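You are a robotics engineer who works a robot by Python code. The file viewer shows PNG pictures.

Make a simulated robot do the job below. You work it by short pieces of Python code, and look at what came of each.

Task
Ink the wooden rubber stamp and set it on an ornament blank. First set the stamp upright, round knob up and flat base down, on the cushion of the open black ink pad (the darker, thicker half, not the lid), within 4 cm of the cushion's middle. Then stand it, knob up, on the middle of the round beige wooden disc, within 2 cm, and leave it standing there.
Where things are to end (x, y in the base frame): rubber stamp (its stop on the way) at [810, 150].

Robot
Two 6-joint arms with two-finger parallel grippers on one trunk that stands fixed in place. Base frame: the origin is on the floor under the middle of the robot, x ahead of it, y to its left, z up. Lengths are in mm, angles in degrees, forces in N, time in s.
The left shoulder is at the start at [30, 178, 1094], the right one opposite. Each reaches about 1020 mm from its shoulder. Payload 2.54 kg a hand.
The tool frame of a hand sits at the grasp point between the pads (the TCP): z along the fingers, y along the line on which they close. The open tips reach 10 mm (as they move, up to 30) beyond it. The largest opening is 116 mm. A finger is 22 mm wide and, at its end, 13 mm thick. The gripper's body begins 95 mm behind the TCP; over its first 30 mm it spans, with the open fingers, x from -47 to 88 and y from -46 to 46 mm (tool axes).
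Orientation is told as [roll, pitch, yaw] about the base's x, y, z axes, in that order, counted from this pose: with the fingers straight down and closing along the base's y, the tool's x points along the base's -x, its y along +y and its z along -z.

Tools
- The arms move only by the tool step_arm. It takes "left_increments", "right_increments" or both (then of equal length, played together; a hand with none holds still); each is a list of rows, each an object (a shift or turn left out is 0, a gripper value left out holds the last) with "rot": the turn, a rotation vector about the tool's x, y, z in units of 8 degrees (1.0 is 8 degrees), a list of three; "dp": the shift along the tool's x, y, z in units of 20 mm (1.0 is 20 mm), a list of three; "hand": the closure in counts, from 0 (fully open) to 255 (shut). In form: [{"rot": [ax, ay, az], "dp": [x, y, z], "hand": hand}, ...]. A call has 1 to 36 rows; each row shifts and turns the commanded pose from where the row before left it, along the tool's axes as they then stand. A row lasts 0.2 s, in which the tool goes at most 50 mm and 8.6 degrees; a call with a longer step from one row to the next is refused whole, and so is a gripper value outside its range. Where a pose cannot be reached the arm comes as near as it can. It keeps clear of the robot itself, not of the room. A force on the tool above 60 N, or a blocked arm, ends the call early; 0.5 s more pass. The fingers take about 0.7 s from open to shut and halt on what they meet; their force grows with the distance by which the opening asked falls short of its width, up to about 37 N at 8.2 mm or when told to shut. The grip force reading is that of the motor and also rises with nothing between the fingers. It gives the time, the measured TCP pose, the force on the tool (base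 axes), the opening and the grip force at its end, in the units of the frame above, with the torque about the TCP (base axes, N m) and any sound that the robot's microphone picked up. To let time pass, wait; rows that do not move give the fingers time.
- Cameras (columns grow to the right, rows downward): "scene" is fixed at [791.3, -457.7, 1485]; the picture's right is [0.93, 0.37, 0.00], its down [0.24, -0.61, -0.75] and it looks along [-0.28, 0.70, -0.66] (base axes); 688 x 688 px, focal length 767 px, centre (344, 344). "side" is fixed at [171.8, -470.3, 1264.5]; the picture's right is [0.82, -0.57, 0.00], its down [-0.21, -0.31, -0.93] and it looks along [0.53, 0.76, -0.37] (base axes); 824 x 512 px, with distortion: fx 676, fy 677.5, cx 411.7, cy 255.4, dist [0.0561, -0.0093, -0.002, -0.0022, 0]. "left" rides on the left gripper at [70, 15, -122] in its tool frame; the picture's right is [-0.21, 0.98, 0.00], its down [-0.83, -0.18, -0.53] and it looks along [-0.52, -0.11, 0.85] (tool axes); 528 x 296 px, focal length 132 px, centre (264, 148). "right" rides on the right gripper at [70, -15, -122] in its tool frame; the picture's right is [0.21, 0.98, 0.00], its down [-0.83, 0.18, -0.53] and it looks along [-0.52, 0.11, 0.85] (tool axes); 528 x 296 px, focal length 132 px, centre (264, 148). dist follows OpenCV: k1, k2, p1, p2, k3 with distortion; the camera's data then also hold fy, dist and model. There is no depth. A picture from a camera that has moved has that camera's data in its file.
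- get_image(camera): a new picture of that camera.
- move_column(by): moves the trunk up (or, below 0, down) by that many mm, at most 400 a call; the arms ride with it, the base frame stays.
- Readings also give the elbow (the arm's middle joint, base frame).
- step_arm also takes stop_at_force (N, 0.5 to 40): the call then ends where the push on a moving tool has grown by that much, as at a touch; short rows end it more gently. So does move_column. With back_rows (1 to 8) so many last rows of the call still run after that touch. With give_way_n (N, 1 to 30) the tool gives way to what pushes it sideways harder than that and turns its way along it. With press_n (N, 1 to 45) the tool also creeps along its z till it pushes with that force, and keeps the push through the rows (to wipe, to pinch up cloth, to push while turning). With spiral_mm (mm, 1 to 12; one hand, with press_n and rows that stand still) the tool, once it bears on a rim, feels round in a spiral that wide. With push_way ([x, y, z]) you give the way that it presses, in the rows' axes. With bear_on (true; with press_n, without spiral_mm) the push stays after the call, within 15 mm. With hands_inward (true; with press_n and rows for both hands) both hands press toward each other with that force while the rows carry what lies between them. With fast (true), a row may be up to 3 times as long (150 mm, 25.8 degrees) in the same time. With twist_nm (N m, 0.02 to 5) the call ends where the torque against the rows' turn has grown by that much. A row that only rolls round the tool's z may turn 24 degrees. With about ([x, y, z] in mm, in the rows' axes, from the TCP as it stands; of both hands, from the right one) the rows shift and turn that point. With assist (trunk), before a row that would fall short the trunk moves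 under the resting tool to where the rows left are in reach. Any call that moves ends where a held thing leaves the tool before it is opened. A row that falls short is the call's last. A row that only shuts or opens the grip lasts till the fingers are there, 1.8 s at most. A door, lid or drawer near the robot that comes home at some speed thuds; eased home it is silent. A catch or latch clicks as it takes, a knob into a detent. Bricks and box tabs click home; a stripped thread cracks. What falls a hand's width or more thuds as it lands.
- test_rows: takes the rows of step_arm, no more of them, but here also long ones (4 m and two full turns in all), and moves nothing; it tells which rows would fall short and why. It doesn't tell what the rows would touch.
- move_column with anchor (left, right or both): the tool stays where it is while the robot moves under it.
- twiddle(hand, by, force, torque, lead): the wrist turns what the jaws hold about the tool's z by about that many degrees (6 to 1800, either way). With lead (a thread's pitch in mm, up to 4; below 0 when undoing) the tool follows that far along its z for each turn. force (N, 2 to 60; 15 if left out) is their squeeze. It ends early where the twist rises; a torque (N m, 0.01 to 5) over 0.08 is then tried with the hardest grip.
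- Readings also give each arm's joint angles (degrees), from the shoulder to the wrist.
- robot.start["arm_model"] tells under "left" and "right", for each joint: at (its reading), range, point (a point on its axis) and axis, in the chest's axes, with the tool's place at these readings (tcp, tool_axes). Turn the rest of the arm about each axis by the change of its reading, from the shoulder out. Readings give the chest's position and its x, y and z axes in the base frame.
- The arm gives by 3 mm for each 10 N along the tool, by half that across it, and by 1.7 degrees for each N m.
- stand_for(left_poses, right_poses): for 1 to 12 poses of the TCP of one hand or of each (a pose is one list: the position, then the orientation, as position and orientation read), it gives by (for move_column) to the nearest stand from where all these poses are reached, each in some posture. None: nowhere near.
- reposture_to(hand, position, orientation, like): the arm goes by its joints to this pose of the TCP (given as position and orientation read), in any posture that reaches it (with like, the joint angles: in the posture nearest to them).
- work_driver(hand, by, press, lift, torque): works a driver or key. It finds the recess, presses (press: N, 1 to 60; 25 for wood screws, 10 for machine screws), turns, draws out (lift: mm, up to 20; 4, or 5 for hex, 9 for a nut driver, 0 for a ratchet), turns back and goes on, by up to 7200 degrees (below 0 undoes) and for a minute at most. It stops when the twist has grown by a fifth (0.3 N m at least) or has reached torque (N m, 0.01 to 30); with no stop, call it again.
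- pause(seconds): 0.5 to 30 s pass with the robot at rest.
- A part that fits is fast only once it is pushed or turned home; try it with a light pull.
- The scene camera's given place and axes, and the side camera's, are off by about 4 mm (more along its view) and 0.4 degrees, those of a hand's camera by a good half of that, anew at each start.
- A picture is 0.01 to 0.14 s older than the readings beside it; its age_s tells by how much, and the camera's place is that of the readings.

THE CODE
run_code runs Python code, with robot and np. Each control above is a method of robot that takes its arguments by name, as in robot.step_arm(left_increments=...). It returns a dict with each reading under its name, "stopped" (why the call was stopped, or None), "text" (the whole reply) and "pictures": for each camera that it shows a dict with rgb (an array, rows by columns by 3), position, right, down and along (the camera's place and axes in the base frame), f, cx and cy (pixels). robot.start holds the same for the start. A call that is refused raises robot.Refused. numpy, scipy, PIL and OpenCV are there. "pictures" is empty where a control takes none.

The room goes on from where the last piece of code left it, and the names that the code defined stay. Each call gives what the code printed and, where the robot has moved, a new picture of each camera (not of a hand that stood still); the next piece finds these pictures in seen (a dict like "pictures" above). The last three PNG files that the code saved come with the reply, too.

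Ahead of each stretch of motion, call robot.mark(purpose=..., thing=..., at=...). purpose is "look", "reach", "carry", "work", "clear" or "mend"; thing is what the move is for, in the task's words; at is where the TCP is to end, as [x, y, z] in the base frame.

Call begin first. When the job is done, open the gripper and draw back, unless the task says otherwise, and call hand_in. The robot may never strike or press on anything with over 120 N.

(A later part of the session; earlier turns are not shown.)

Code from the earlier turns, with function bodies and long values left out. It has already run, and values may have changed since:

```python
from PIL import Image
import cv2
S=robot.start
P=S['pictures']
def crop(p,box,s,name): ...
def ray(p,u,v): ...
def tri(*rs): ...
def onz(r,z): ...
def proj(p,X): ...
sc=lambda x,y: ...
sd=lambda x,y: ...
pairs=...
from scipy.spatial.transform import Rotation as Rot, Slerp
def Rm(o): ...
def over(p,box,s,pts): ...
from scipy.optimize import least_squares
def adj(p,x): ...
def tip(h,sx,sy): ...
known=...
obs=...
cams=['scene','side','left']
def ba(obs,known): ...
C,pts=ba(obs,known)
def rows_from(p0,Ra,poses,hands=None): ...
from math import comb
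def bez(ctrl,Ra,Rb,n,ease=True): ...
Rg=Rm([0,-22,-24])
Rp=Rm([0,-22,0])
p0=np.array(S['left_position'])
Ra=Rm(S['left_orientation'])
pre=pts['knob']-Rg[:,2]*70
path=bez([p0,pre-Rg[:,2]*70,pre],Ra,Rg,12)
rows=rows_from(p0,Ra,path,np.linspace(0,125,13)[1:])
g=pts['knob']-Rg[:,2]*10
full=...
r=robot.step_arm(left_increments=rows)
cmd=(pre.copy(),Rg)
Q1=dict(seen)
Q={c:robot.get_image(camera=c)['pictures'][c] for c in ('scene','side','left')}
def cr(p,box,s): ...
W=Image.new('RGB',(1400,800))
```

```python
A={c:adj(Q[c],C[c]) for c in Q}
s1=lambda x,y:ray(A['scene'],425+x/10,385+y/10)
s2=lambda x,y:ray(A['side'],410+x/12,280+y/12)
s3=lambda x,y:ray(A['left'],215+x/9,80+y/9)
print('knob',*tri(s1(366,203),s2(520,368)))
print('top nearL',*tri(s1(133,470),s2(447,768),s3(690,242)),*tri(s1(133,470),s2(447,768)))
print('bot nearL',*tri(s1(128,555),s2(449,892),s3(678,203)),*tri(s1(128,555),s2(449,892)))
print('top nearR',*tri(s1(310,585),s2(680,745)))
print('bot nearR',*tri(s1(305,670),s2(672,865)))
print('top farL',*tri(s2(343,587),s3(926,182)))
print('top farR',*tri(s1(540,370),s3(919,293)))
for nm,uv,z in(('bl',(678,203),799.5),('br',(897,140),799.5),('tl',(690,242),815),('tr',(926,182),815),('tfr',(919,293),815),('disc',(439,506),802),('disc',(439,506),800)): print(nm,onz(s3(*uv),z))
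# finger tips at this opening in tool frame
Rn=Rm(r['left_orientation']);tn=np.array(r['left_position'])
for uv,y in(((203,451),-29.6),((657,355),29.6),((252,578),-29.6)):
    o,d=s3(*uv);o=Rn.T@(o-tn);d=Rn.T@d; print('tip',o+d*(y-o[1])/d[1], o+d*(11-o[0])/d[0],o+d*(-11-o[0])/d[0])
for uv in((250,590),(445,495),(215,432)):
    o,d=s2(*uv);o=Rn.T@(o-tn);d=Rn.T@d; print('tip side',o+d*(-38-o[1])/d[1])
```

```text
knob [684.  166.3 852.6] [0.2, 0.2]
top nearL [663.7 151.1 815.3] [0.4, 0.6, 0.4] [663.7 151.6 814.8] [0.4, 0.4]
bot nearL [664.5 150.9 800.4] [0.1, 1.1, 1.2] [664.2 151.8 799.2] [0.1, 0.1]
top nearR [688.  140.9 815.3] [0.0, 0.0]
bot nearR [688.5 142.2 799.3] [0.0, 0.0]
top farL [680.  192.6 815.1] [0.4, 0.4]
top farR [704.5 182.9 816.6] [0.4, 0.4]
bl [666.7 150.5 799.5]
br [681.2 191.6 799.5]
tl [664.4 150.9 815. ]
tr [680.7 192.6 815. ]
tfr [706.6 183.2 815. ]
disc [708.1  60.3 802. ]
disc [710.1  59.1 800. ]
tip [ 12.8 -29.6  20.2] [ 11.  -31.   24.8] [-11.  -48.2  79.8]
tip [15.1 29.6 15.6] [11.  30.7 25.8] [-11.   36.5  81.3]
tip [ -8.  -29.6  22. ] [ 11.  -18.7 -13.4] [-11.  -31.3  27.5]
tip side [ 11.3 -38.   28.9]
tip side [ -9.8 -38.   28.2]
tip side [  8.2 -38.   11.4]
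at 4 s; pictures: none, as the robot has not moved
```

```python
knob=np.array([684.4,166.5,852.6])
Rg=Rm([0,-22,-21.5]); z=Rg[:,2]
g=knob-15*z
path=bez([cmd[0],knob-85*z,knob-65*z,g],cmd[1],Rg,10)
for q,Qr in path: print(q,Qr.T@(knob-q))
rows=rows_from(*cmd,path)
t=robot.test_rows(left_increments=rows)['text'];print(t)
assert all(abs((Qr.T@(knob-q))[1])<8 for q,Qr in path if (Qr.T@(knob-q))[2]<48) and 'every row' in t
robot.mark(purpose='reach',thing='wooden rubber stamp',at=g.tolist())
r=robot.step_arm(left_increments=rows);print(r['text']);cmd=path[-1]
W=Image.new('RGB',(1500,720))
W.paste(over(adj(seen['scene'],C['scene']),(415,345,505,465),6,[knob]),(0,0))
W.paste(over(adj(seen['side'],C['side']),(410,250,490,370),6,[knob]),(540,0))
W.paste(over(seen['left'],(220,90,300,210),6,[knob]),(1020,0));W.save('a.png')
```

```text
[608.3 129.4 918.1] [-26.   64.8  81.1]
[618.6 139.9 920.4] [-20.5  50.9  81.4]
[631.4 152.2 921.8] [-13.9  34.2  80.2]
[643.8 162.6 920.2] [-7.9 19.5 76.1]
[654.1 169.3 914.5] [-3.7  9.1 68.3]
[662.3 172.  904.9] [-1.3  3.3 56.9]
[668.8 171.9 892.6] [-0.3  0.8 43.3]
[674.  170.5 880.1] [-0.   0.1 29.6]
[677.7 169.1 870.3] [-0.   0.  19.1]
[679.2 168.6 866.5] [-0.  0. 15.]
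every row is in reach
clock: 6.0
left_position: [680.7, 166.7, 867.6]
left_orientation: [0.1, -22.2, -21.5]
left_wrist_force: [-0.1, -1.4, 0.0]
left_wrist_torque: [-0.01, -0.01, 0.0]
left_width: 59.3
left_grip_force: 0.0
left_joint angles: [2.3, 44.7, 0.0, 139.3, 9.4, 69.6, -25.5]
left_elbow: [278.1, 187.6, 1343.8]
right_position: [463.0, -157.6, 1111.9]
right_orientation: [-0.1, 0.1, 0.0]
right_wrist_force: [0.1, 0.4, 0.1]
right_wrist_torque: [0.02, 0.0, -0.01]
right_width: 115.8
right_grip_force: 0.0
right_joint angles: [-2.8, 2.3, 0.0, 105.4, -0.1, 89.9, 2.8]
right_elbow: [44.3, -175.8, 1444.9]
left joints allow a turn about the tool's z of: [140.0, -190.0]
trunk travel left (down, up): [-142.0, 398.0]
chest position: [3.9, 0.2, 1090.5]
chest axes: [[1.0, 0.0, -0.0029], [0.0, 1.0, -0.0001], [0.0029, 0.0001, 1.0]]
at 6 s; pictures: scene, left, side, a.png
```

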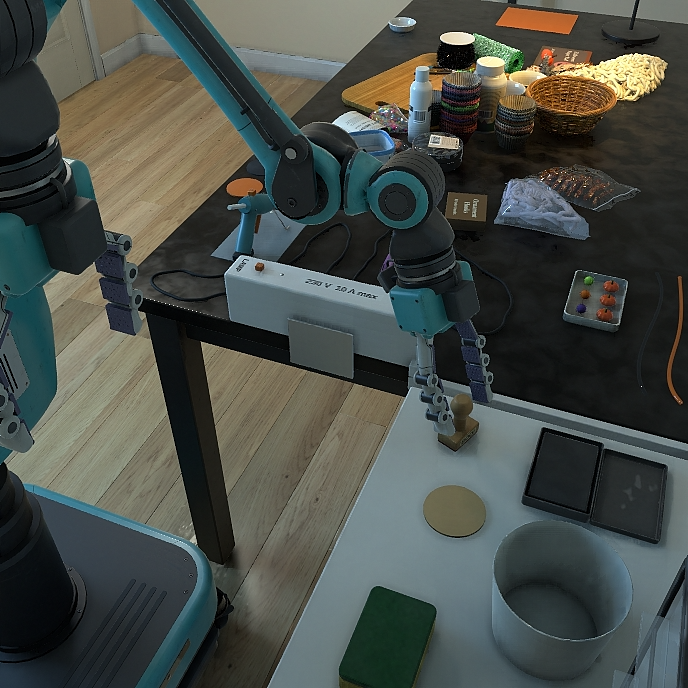

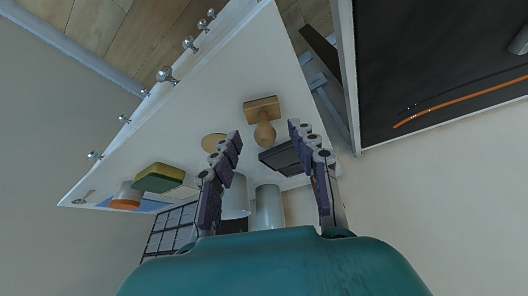

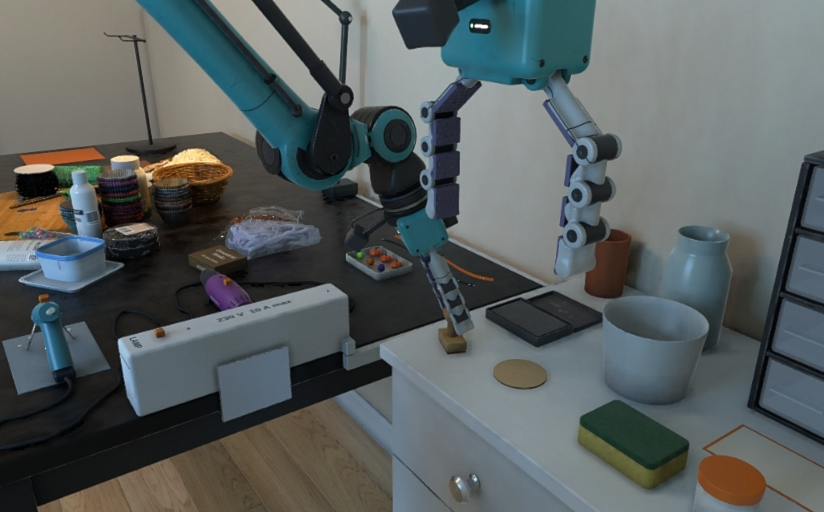

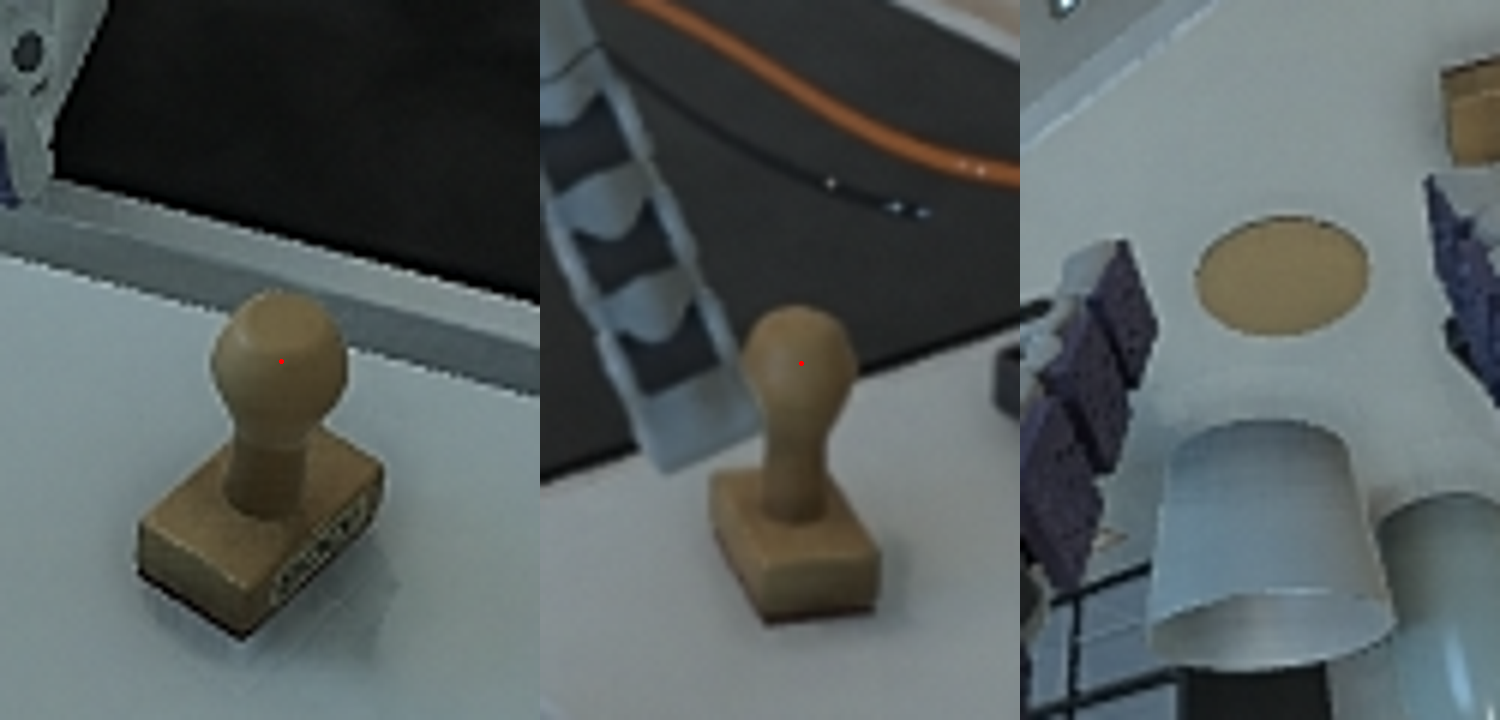

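```python
W=Image.new('RGB',(1500,840))
W.paste(over(adj(seen['scene'],C['scene']),(415,345,505,465),7,[knob]),(0,0))
W.paste(over(seen['left'],(215,85,310,175),9,[knob]),(640,0));W.save('a.png')
Rn=Rm(r['left_orientation']);tn=np.array(r['left_position']);print(Rn.T@(knob-tn))
```

```text
[ 2.4  1.1 15.2]
at 6 s; pictures: a.png
```

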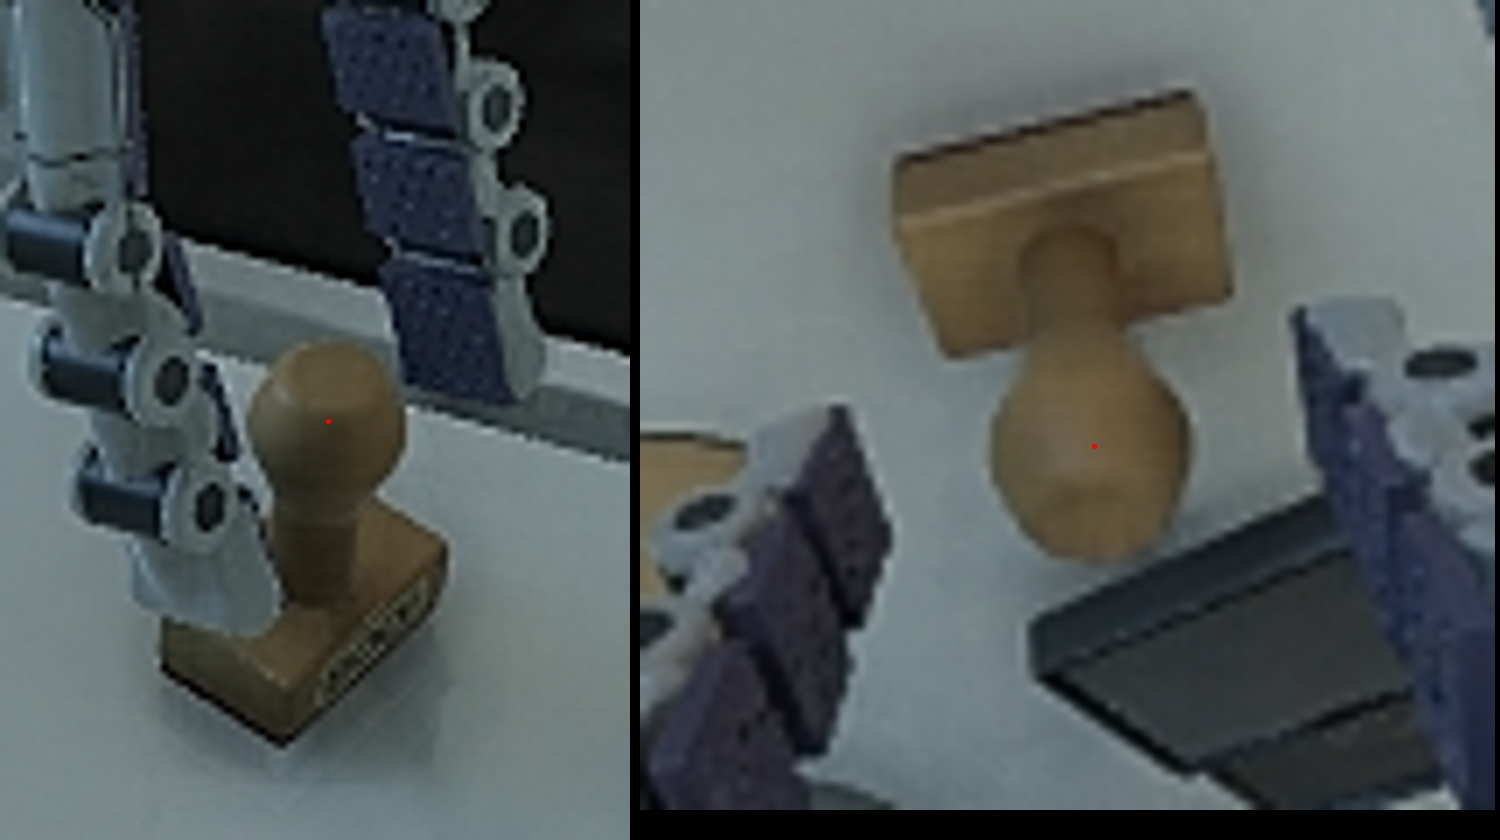

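```python
r=robot.step_arm(left_increments=[{'hand':165,'dp':[0.08,0.03,0]},{'hand':192},{'hand':218},{}]);print(r['text'])
def fresh(): return {c:robot.get_image(camera=c)['pictures'][c] for c in ('scene','side','left')}
def show(F,X,marks=[]):
    W=Image.new('RGB',(1700,720))
    for i,(c,w) in enumerate((('scene',110),('side',90))):
        p=adj(F[c],C[c]);u,v=proj(p,X).astype(int)
        W.paste(over(p,(u-w//2,v-60,u+w//2,v+60),6,marks),(660*i,0))
    W.paste(over(F['left'],(220,65,303,185),6,marks),(1200,0));W.save('a.png')
F=fresh();Fg=F;show(F,knob,[knob])
```

```text
clock: 7.2
left_position: [677.7, 168.0, 868.3]
left_orientation: [0.0, -22.1, -21.5]
left_wrist_force: [-0.3, 0.4, -0.9]
left_mean force: [-0.11, -0.06, 0.34]
left_wrist_torque: [0.02, 0.03, 0.02]
left_width: 25.2
left_grip_force: 28.7
left_joint angles: [2.5, 44.5, 0.0, 139.6, 9.5, 69.8, -25.7]
left_elbow: [278.1, 187.1, 1348.1]
right_position: [463.2, -157.6, 1111.9]
right_orientation: [-0.1, 0.1, 0.0]
right_wrist_force: [0.4, -0.4, -0.6]
right_mean force: [0.37, -0.12, -0.06]
right_wrist_torque: [-0.01, -0.01, 0.03]
right_width: 115.8
right_grip_force: 0.0
right_joint angles: [-2.8, 2.3, 0.0, 105.4, -0.1, 89.9, 2.8]
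right_elbow: [44.3, -175.8, 1444.9]
left joints allow a turn about the tool's z of: [140.0, -190.0]
trunk travel left (down, up): [-142.0, 398.0]
chest position: [3.9, 0.2, 1090.5]
chest axes: [[1.0, 0.0, -0.003], [0.0, 1.0, -0.0001], [0.003, 0.0001, 1.0]]
at 7 s; pictures: scene, left, side, a.png
```

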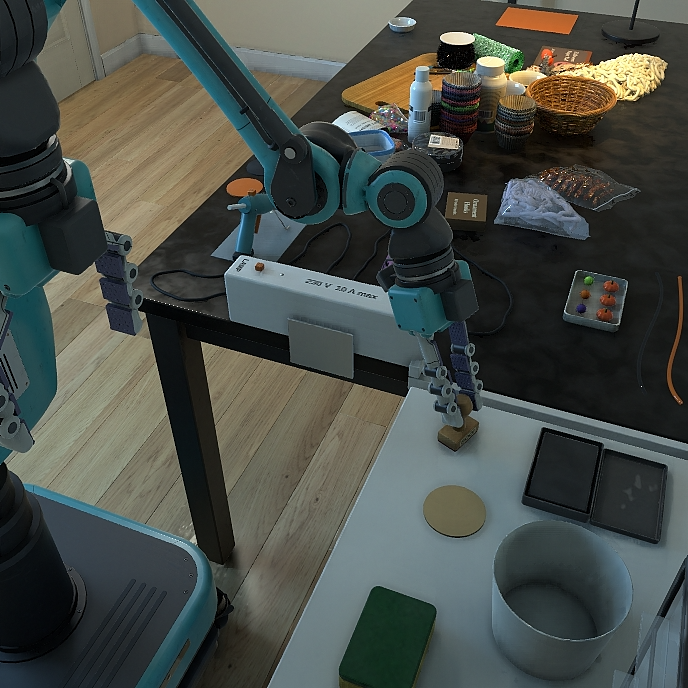

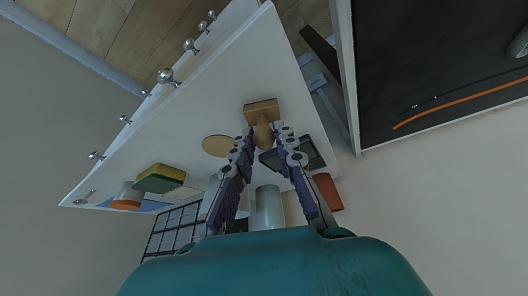

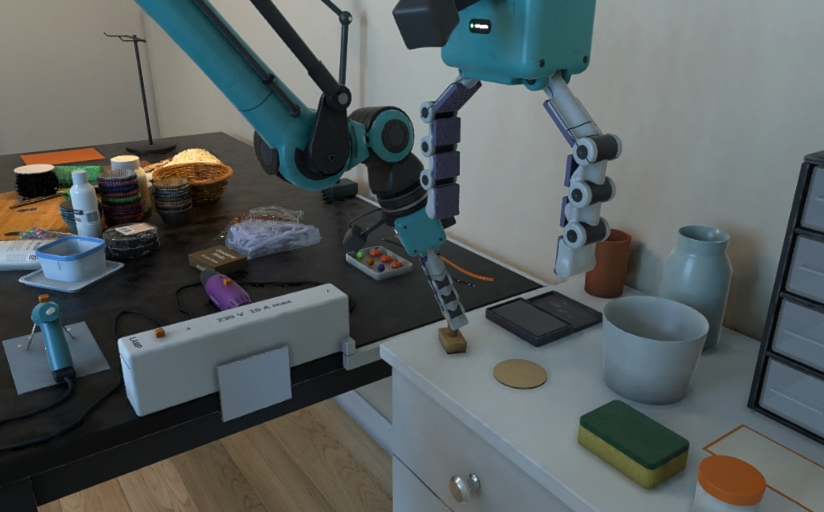

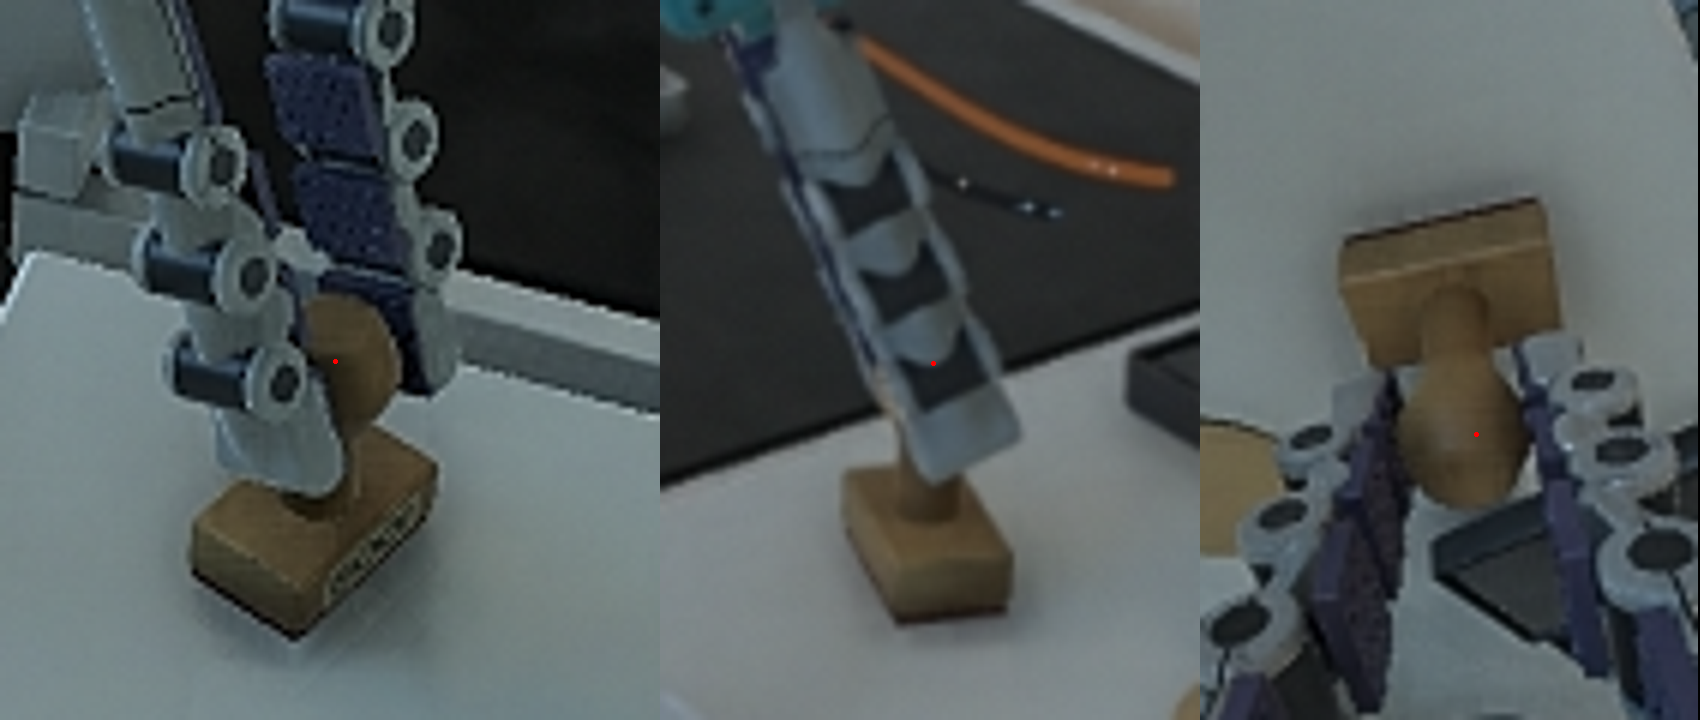

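```python
def cur(): return np.array(r['left_position'],float),Rm(r['left_orientation'])
tn,Rn=cur()
base_t=Rn.T@(np.array([684.2,166.2,799.8])-tn);print(base_t)
pad=np.array([810.5,150.6,813.])
at_pad=pad-Rp@base_t
end=at_pad+[0,0,15]
path=bez([tn,tn+[0,0,65],end+[0,0,45],end],Rn,Rp,12)
for q,Qr in path: print(q+Qr@base_t)
rows=rows_from(tn,Rn,path)
t=robot.test_rows(left_increments=rows)['text'];assert 'every row' in t,t
robot.mark(purpose='carry',thing='wooden rubber stamp',at=at_pad.tolist())
r=robot.step_arm(left_increments=rows);print(r['text'],end)
tn,Rn=cur();F=fresh();show(F,pad+[0,0,25],[pad,tn+Rn@base_t])
```

```text
[19.6  0.7 66. ]
[684.4 166.2 803.6]
[686.2 166.1 813.3]
[692.6 165.4 826.1]
[705.4 163.8 839. ]
[724.5 161.4 849.2]
[747.5 158.4 855.1]
[770.4 155.4 856. ]
[789.5 153.  852.2]
[802.3 151.4 845.2]
[808.6 150.7 837.1]
[810.4 150.6 830.6]
[810.5 150.6 828. ]
clock: 10.0
left_position: [804.7, 149.9, 896.4]
left_orientation: [0.1, -21.9, -0.2]
left_wrist_force: [-0.6, 0.2, -0.1]
left_wrist_torque: [-0.02, -0.01, 0.02]
left_width: 25.2
left_grip_force: 28.8
left_joint angles: [-2.4, 56.7, 0.0, 119.4, -1.0, 67.9, 2.4]
left_elbow: [324.6, 164.1, 1286.3]
right_position: [463.0, -157.8, 1111.9]
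right_orientation: [-0.1, 0.1, 0.0]
right_wrist_force: [-1.0, 0.8, -0.7]
right_wrist_torque: [-0.02, 0.0, -0.02]
right_width: 115.8
right_grip_force: 0.2
right_joint angles: [-2.8, 2.2, 0.0, 105.4, -0.1, 89.9, 2.8]
right_elbow: [41.4, -176.0, 1446.5]
left joints allow a turn about the tool's z of: [170.0, -170.0]
trunk travel left (down, up): [-142.0, 398.0]
chest position: [4.3, 0.0, 1090.5]
chest axes: [[1.0, 0.0, -0.0033], [0.0, 1.0, 0.0001], [0.0033, -0.0001, 1.0]] [803.9 149.9 896.5]
at 10 s; pictures: scene, left, side, a.png
```

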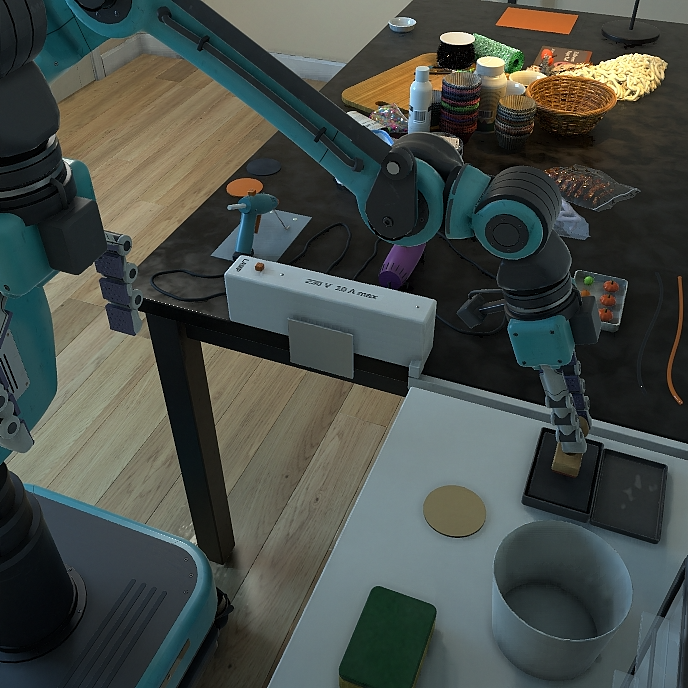

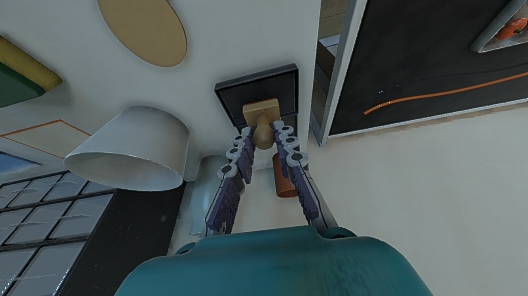

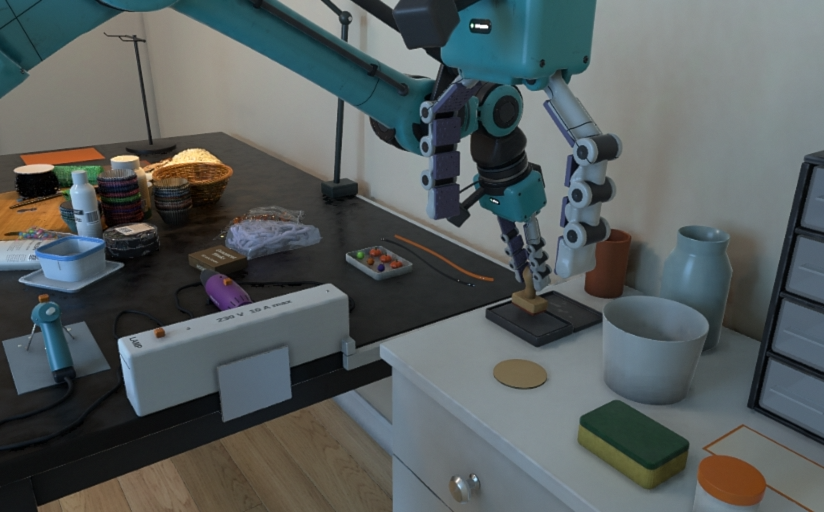

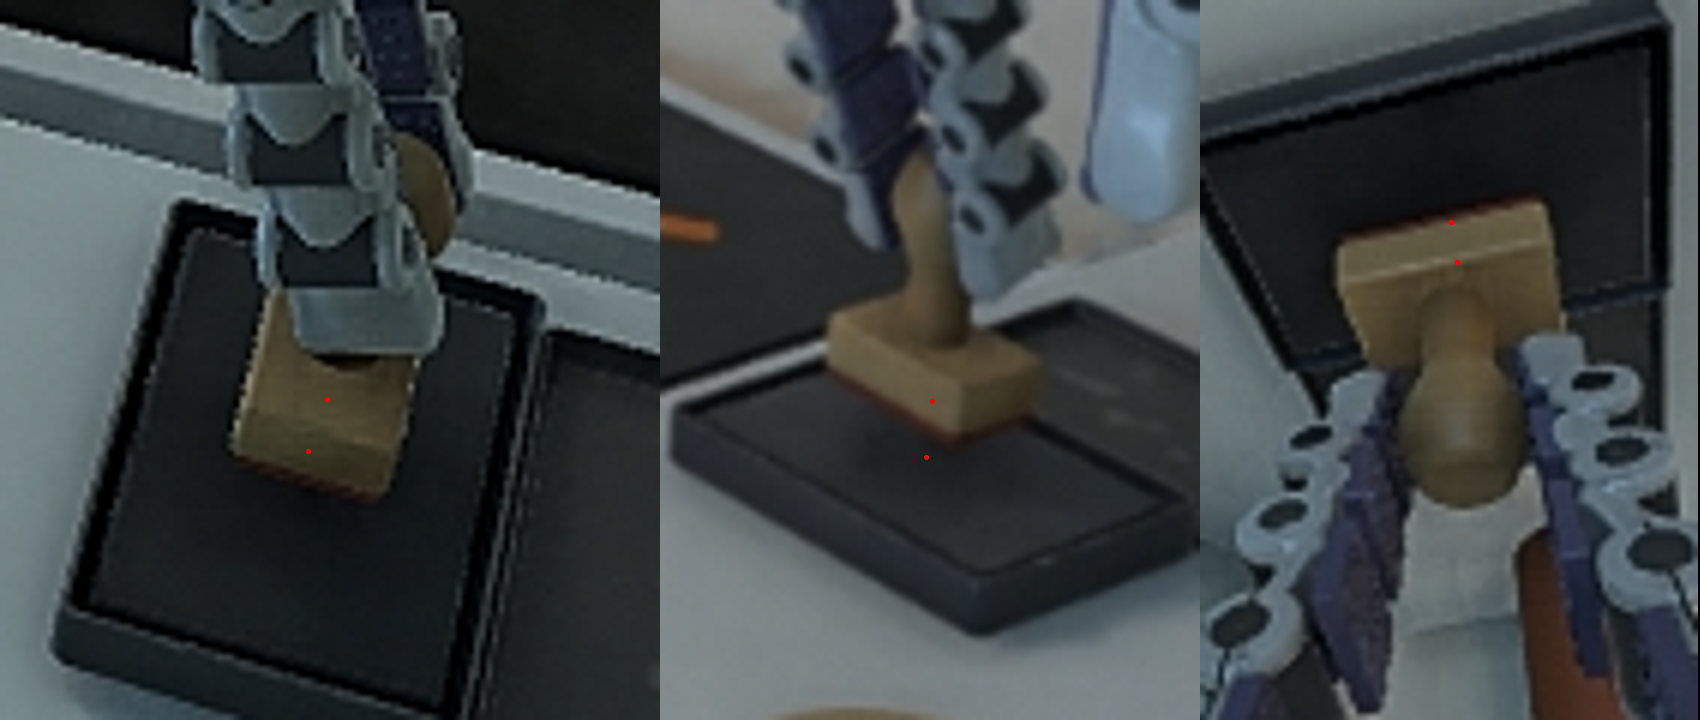

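```python
def down_rows(steps,Rn): return [{'dp':(Rn.T@np.array([0,0,-s])/20).tolist()} for s in steps]
tn,Rn=cur()
r=robot.step_arm(left_increments=down_rows([4,4,3,2]+[1.1]*8,Rn),stop_at_force=3);print(r['text'])
tn,Rn=cur();print(tn+Rn@base_t);F=fresh();show(F,pad+[0,0,25],[pad,tn+Rn@base_t])
```

```text
clock: 12.3
left_position: [804.7, 150.3, 881.5]
left_orientation: [0.1, -21.9, -0.3]
left_wrist_force: [0.1, -0.1, -0.2]
left_wrist_torque: [0.01, 0.0, 0.01]
left_width: 25.2
left_grip_force: 29.1
left_joint angles: [-2.4, 58.2, 0.0, 121.0, -1.0, 68.0, 2.3]
left_elbow: [331.4, 163.3, 1279.2]
right_position: [461.9, -157.4, 1112.3]
right_orientation: [-0.1, 0.1, 0.0]
right_wrist_force: [0.3, -0.1, -0.4]
right_wrist_torque: [-0.01, 0.01, -0.01]
right_width: 115.8
right_grip_force: 0.1
right_joint angles: [-2.8, 2.2, 0.0, 105.4, -0.1, 89.9, 2.8]
right_elbow: [43.5, -178.1, 1443.6]
left joints allow a turn about the tool's z of: [170.0, -170.0]
trunk travel left (down, up): [-142.0, 398.0]
chest position: [4.3, 0.1, 1090.5]
chest axes: [[1.0, 0.0, -0.0033], [0.0, 1.0, 0.0], [0.0033, 0.0, 1.0]]
stopped in row 9 (left hand): the force on the tool changed by as much as was asked; the commanded pose now lies on the row's line, as far along as the tool got
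[811.2 151.1 813. ]
at 12 s; pictures: scene, left, side, a.png
```

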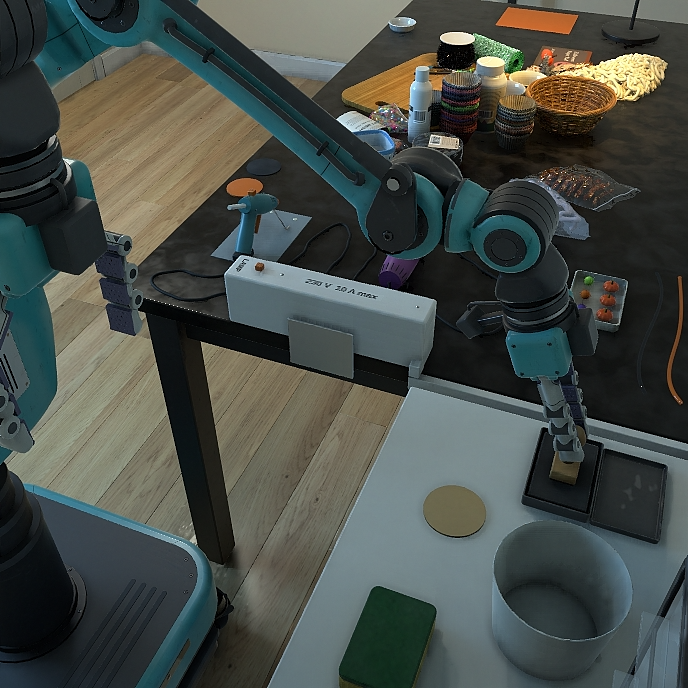

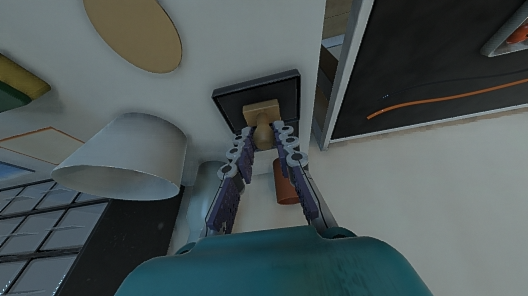

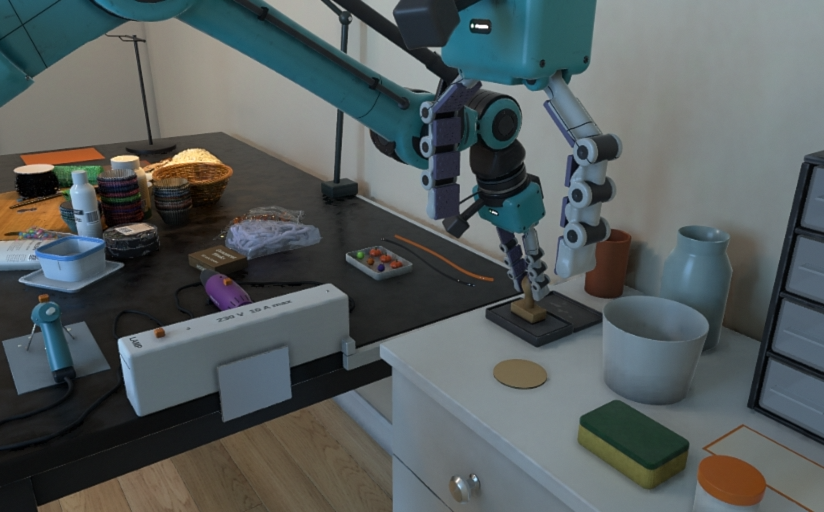

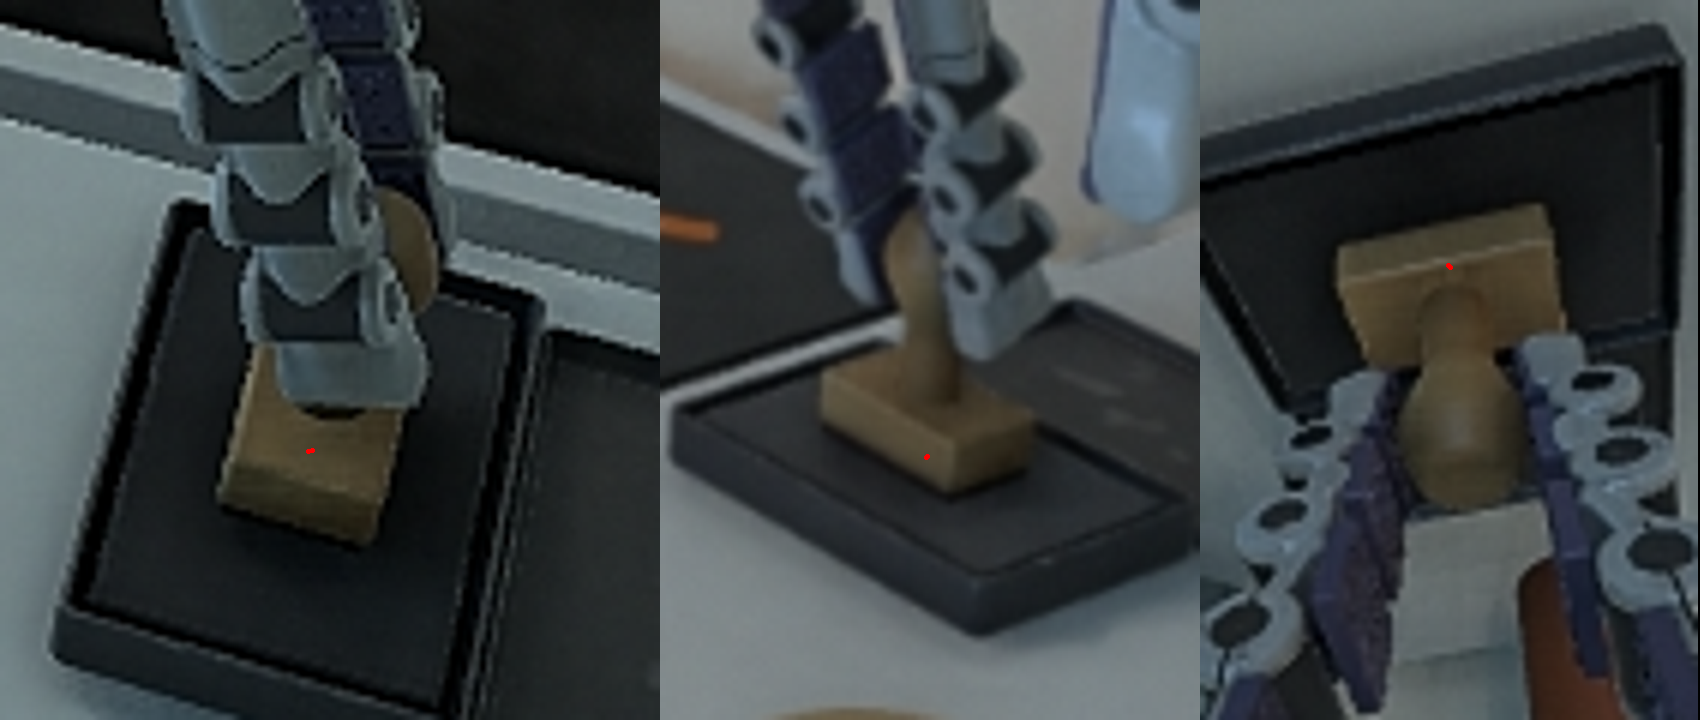

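```python
tn,Rn=cur()
robot.mark(purpose='work',thing='rubber stamp on the ink pad cushion',at=tn.tolist())
r=robot.step_arm(left_increments=down_rows([1.3],Rn)+[{},{}]);print(r['left_position'],r['left_mean force'])
rows=down_rows([-1.0],Rn);rows[0]['hand']=192
r=robot.step_arm(left_increments=rows+[{'hand':168},{},{},{},{}]);print(r['text'])
tn,Rn=cur();F=fresh();show(F,pad+[0,0,25],[pad,pad+[0,0,52.8]])
```

```text
[804.7, 150.6, 881.2] [-0.01, -0.45, 3.3]
clock: 15.6
left_position: [804.4, 150.5, 881.7]
left_orientation: [0.1, -22.2, -0.3]
left_wrist_force: [0.7, 0.2, 0.3]
left_mean force: [-0.05, -0.04, 0.25]
left_wrist_torque: [-0.02, 0.02, 0.0]
left_width: 39.6
left_grip_force: 0.0
left_joint angles: [-2.3, 57.9, 0.0, 121.3, -0.9, 67.6, 2.2]
left_elbow: [326.4, 168.2, 1282.0]
right_position: [461.9, -157.4, 1112.4]
right_orientation: [-0.1, 0.1, 0.0]
right_wrist_force: [0.3, 0.0, -0.3]
right_mean force: [-0.18, 0.09, -0.02]
right_wrist_torque: [0.06, 0.0, -0.01]
right_width: 115.8
right_grip_force: 0.0
right_joint angles: [-2.8, 2.2, 0.0, 105.4, -0.1, 89.9, 2.8]
right_elbow: [43.5, -178.1, 1443.6]
left joints allow a turn about the tool's z of: [170.0, -170.0]
trunk travel left (down, up): [-142.0, 398.0]
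chest position: [4.3, 0.1, 1090.5]
chest axes: [[1.0, 0.0, -0.0033], [0.0, 1.0, 0.0], [0.0033, 0.0, 1.0]]
at 16 s; pictures: scene, left, side, a.png
```

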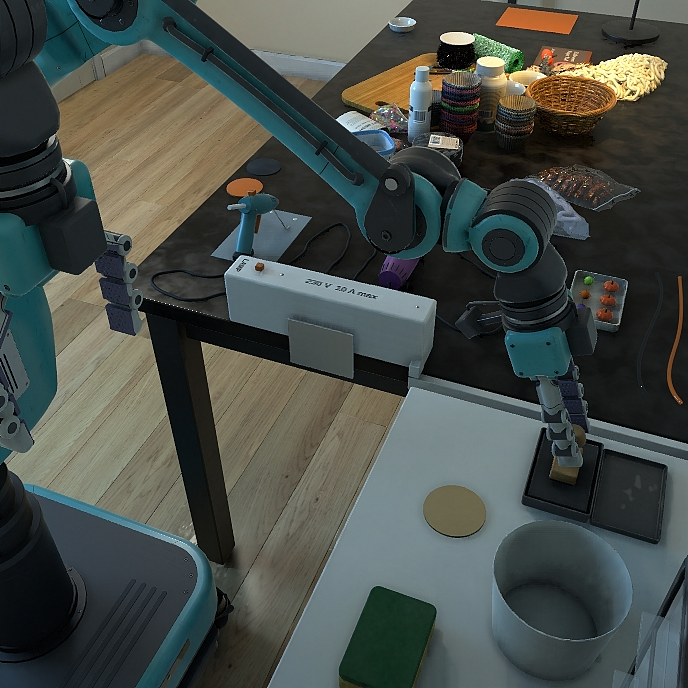

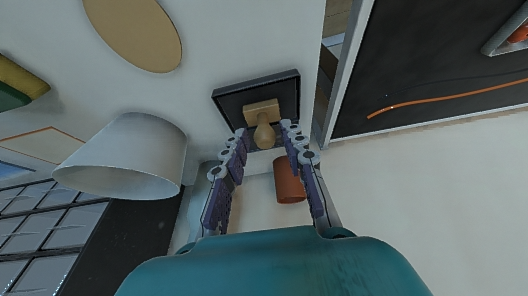

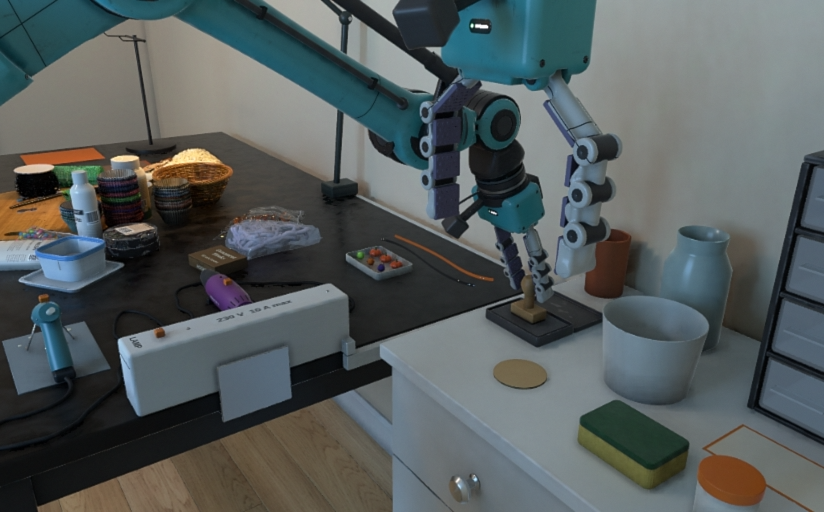

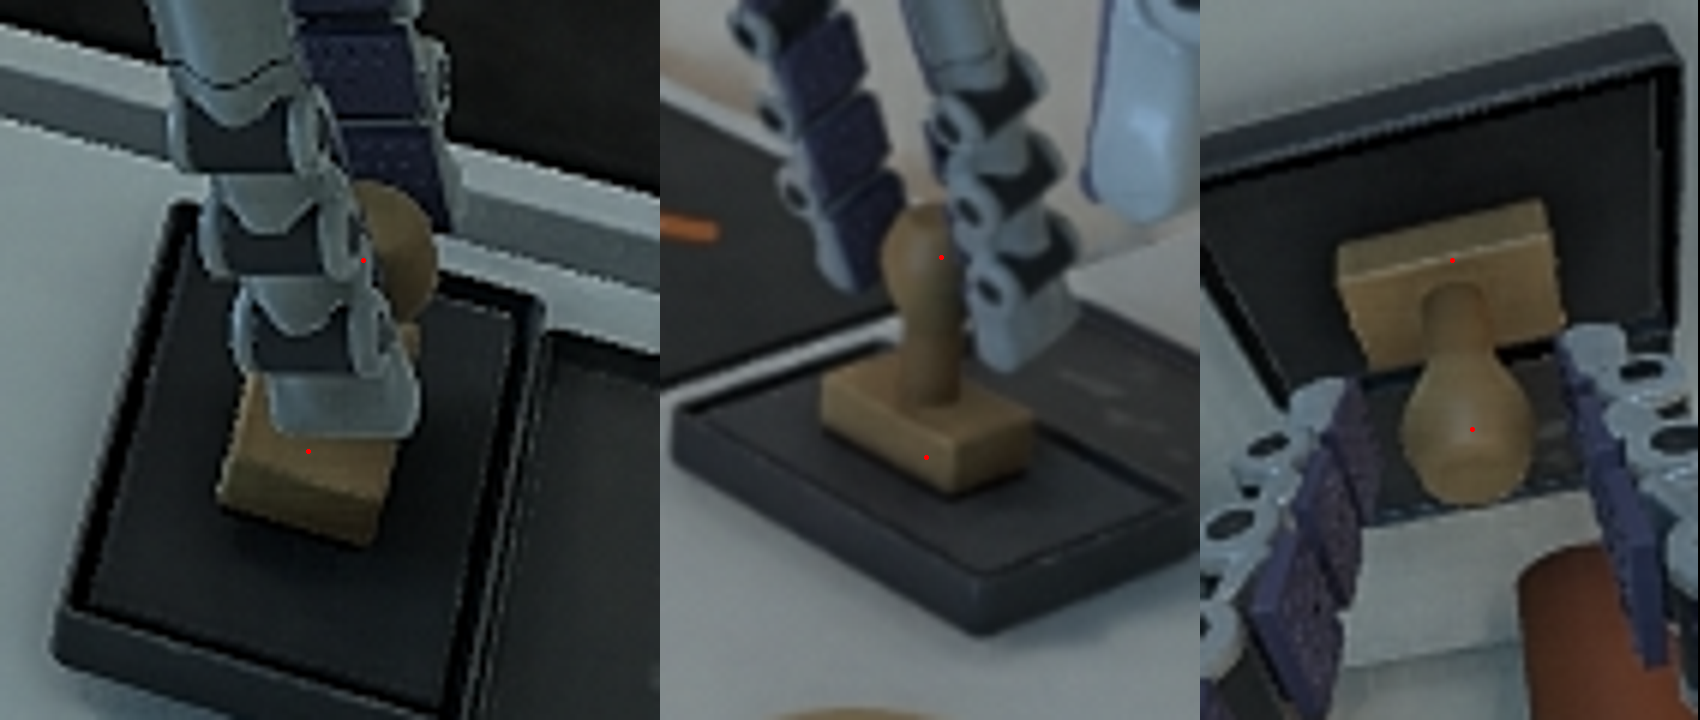

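```python
def disc_fit(p,seed,z):
    im=p['rgb'].astype(float);m=(cv2.GaussianBlur(im[...,0]-im[...,2],(3,3),0.6)>18).astype(np.uint8)
    n,lab=cv2.connectedComponents(m);u,v=proj(p,seed).astype(int)
    c=max(cv2.findContours((lab==lab[v,u]).astype(np.uint8),cv2.RETR_EXTERNAL,cv2.CHAIN_APPROX_NONE)[0],key=len)[:,0]
    X=np.array([onz(ray(p,a+.5,b+.5),z)[:2] for a,b in c if b>1])
    s=least_squares(lambda x:np.linalg.norm(X-x[:2],axis=1)-x[2],[seed[0],seed[1],35],loss='soft_l1');return s.x
d1=disc_fit(F['left'],[710,60,802],802);d2=disc_fit(adj(F['scene'],C['scene']),[710,60,802],802);print(d1,d2)
disc=np.r_[(d1[:2]+d2[:2])/2,802.5];assert np.linalg.norm(disc[:2]-[710,60])<5
robot.mark(purpose='reach',thing='wooden rubber stamp',at=tn.tolist())
r=robot.step_arm(left_increments=[{'hand':192,'dp':[0,0.06,0]},{'hand':218},{}]);print(r['left_position'],r['left_width'],r['left_grip_force'])
assert 22<r['left_width']<29 and r['left_grip_force']>15
tn,Rn=cur();base_t=Rn.T@(np.array([810.5,151.8,813])-tn);print(base_t)
Rd=Rm([r['left_orientation'][0],r['left_orientation'][1],-8])
at_disc=disc-Rd@base_t;end=at_disc+[0,0,14]
path=bez([tn,tn+[0,0,48],end+[0,0,45],end],Rn,Rd,12)
rows=rows_from(tn,Rn,path)
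t=robot.test_rows(left_increments=rows)['text'];assert 'every row' in t,t
robot.mark(purpose='carry',thing='wooden rubber stamp',at=at_disc.tolist())
r=robot.step_arm(left_increments=rows);print(r['text'],end)
tn,Rn=cur();print(tn+Rn@base_t);F=fresh();show(F,disc+[0,0,25],[disc,tn+Rn@base_t])
```

```text
[707.7  57.6  33.8] [710.3  59.5  32.4]
[803.2, 152.5, 881.5] 24.3 28.5
[19.  -0.9 66.2]
clock: 19.4
left_position: [703.0, 59.9, 883.0]
left_orientation: [0.2, -21.9, -7.9]
left_wrist_force: [-0.2, 0.8, -0.2]
left_wrist_torque: [0.0, 0.02, -0.01]
left_width: 24.3
left_grip_force: 29.6
left_joint angles: [-10.4, 45.9, 0.0, 133.8, -1.2, 68.0, 2.8]
left_elbow: [280.3, 134.3, 1336.3]
right_position: [461.9, -157.8, 1112.3]
right_orientation: [-0.1, 0.1, 0.0]
right_wrist_force: [-0.1, 0.1, -0.4]
right_wrist_torque: [0.03, 0.02, 0.0]
right_width: 115.8
right_grip_force: 0.0
right_joint angles: [-2.8, 2.3, 0.0, 105.4, -0.1, 89.9, 2.8]
right_elbow: [43.5, -178.1, 1443.6]
left joints allow a turn about the tool's z of: [170.0, -170.0]
trunk travel left (down, up): [-142.0, 398.0]
chest position: [4.0, -0.2, 1090.5]
chest axes: [[1.0, 0.0, -0.003], [0.0, 1.0, 0.0003], [0.003, -0.0003, 1.0]] [701.9  60.3 885. ]
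[709.9  58.2 814.5]
at 19 s; pictures: scene, left, side, a.png
```

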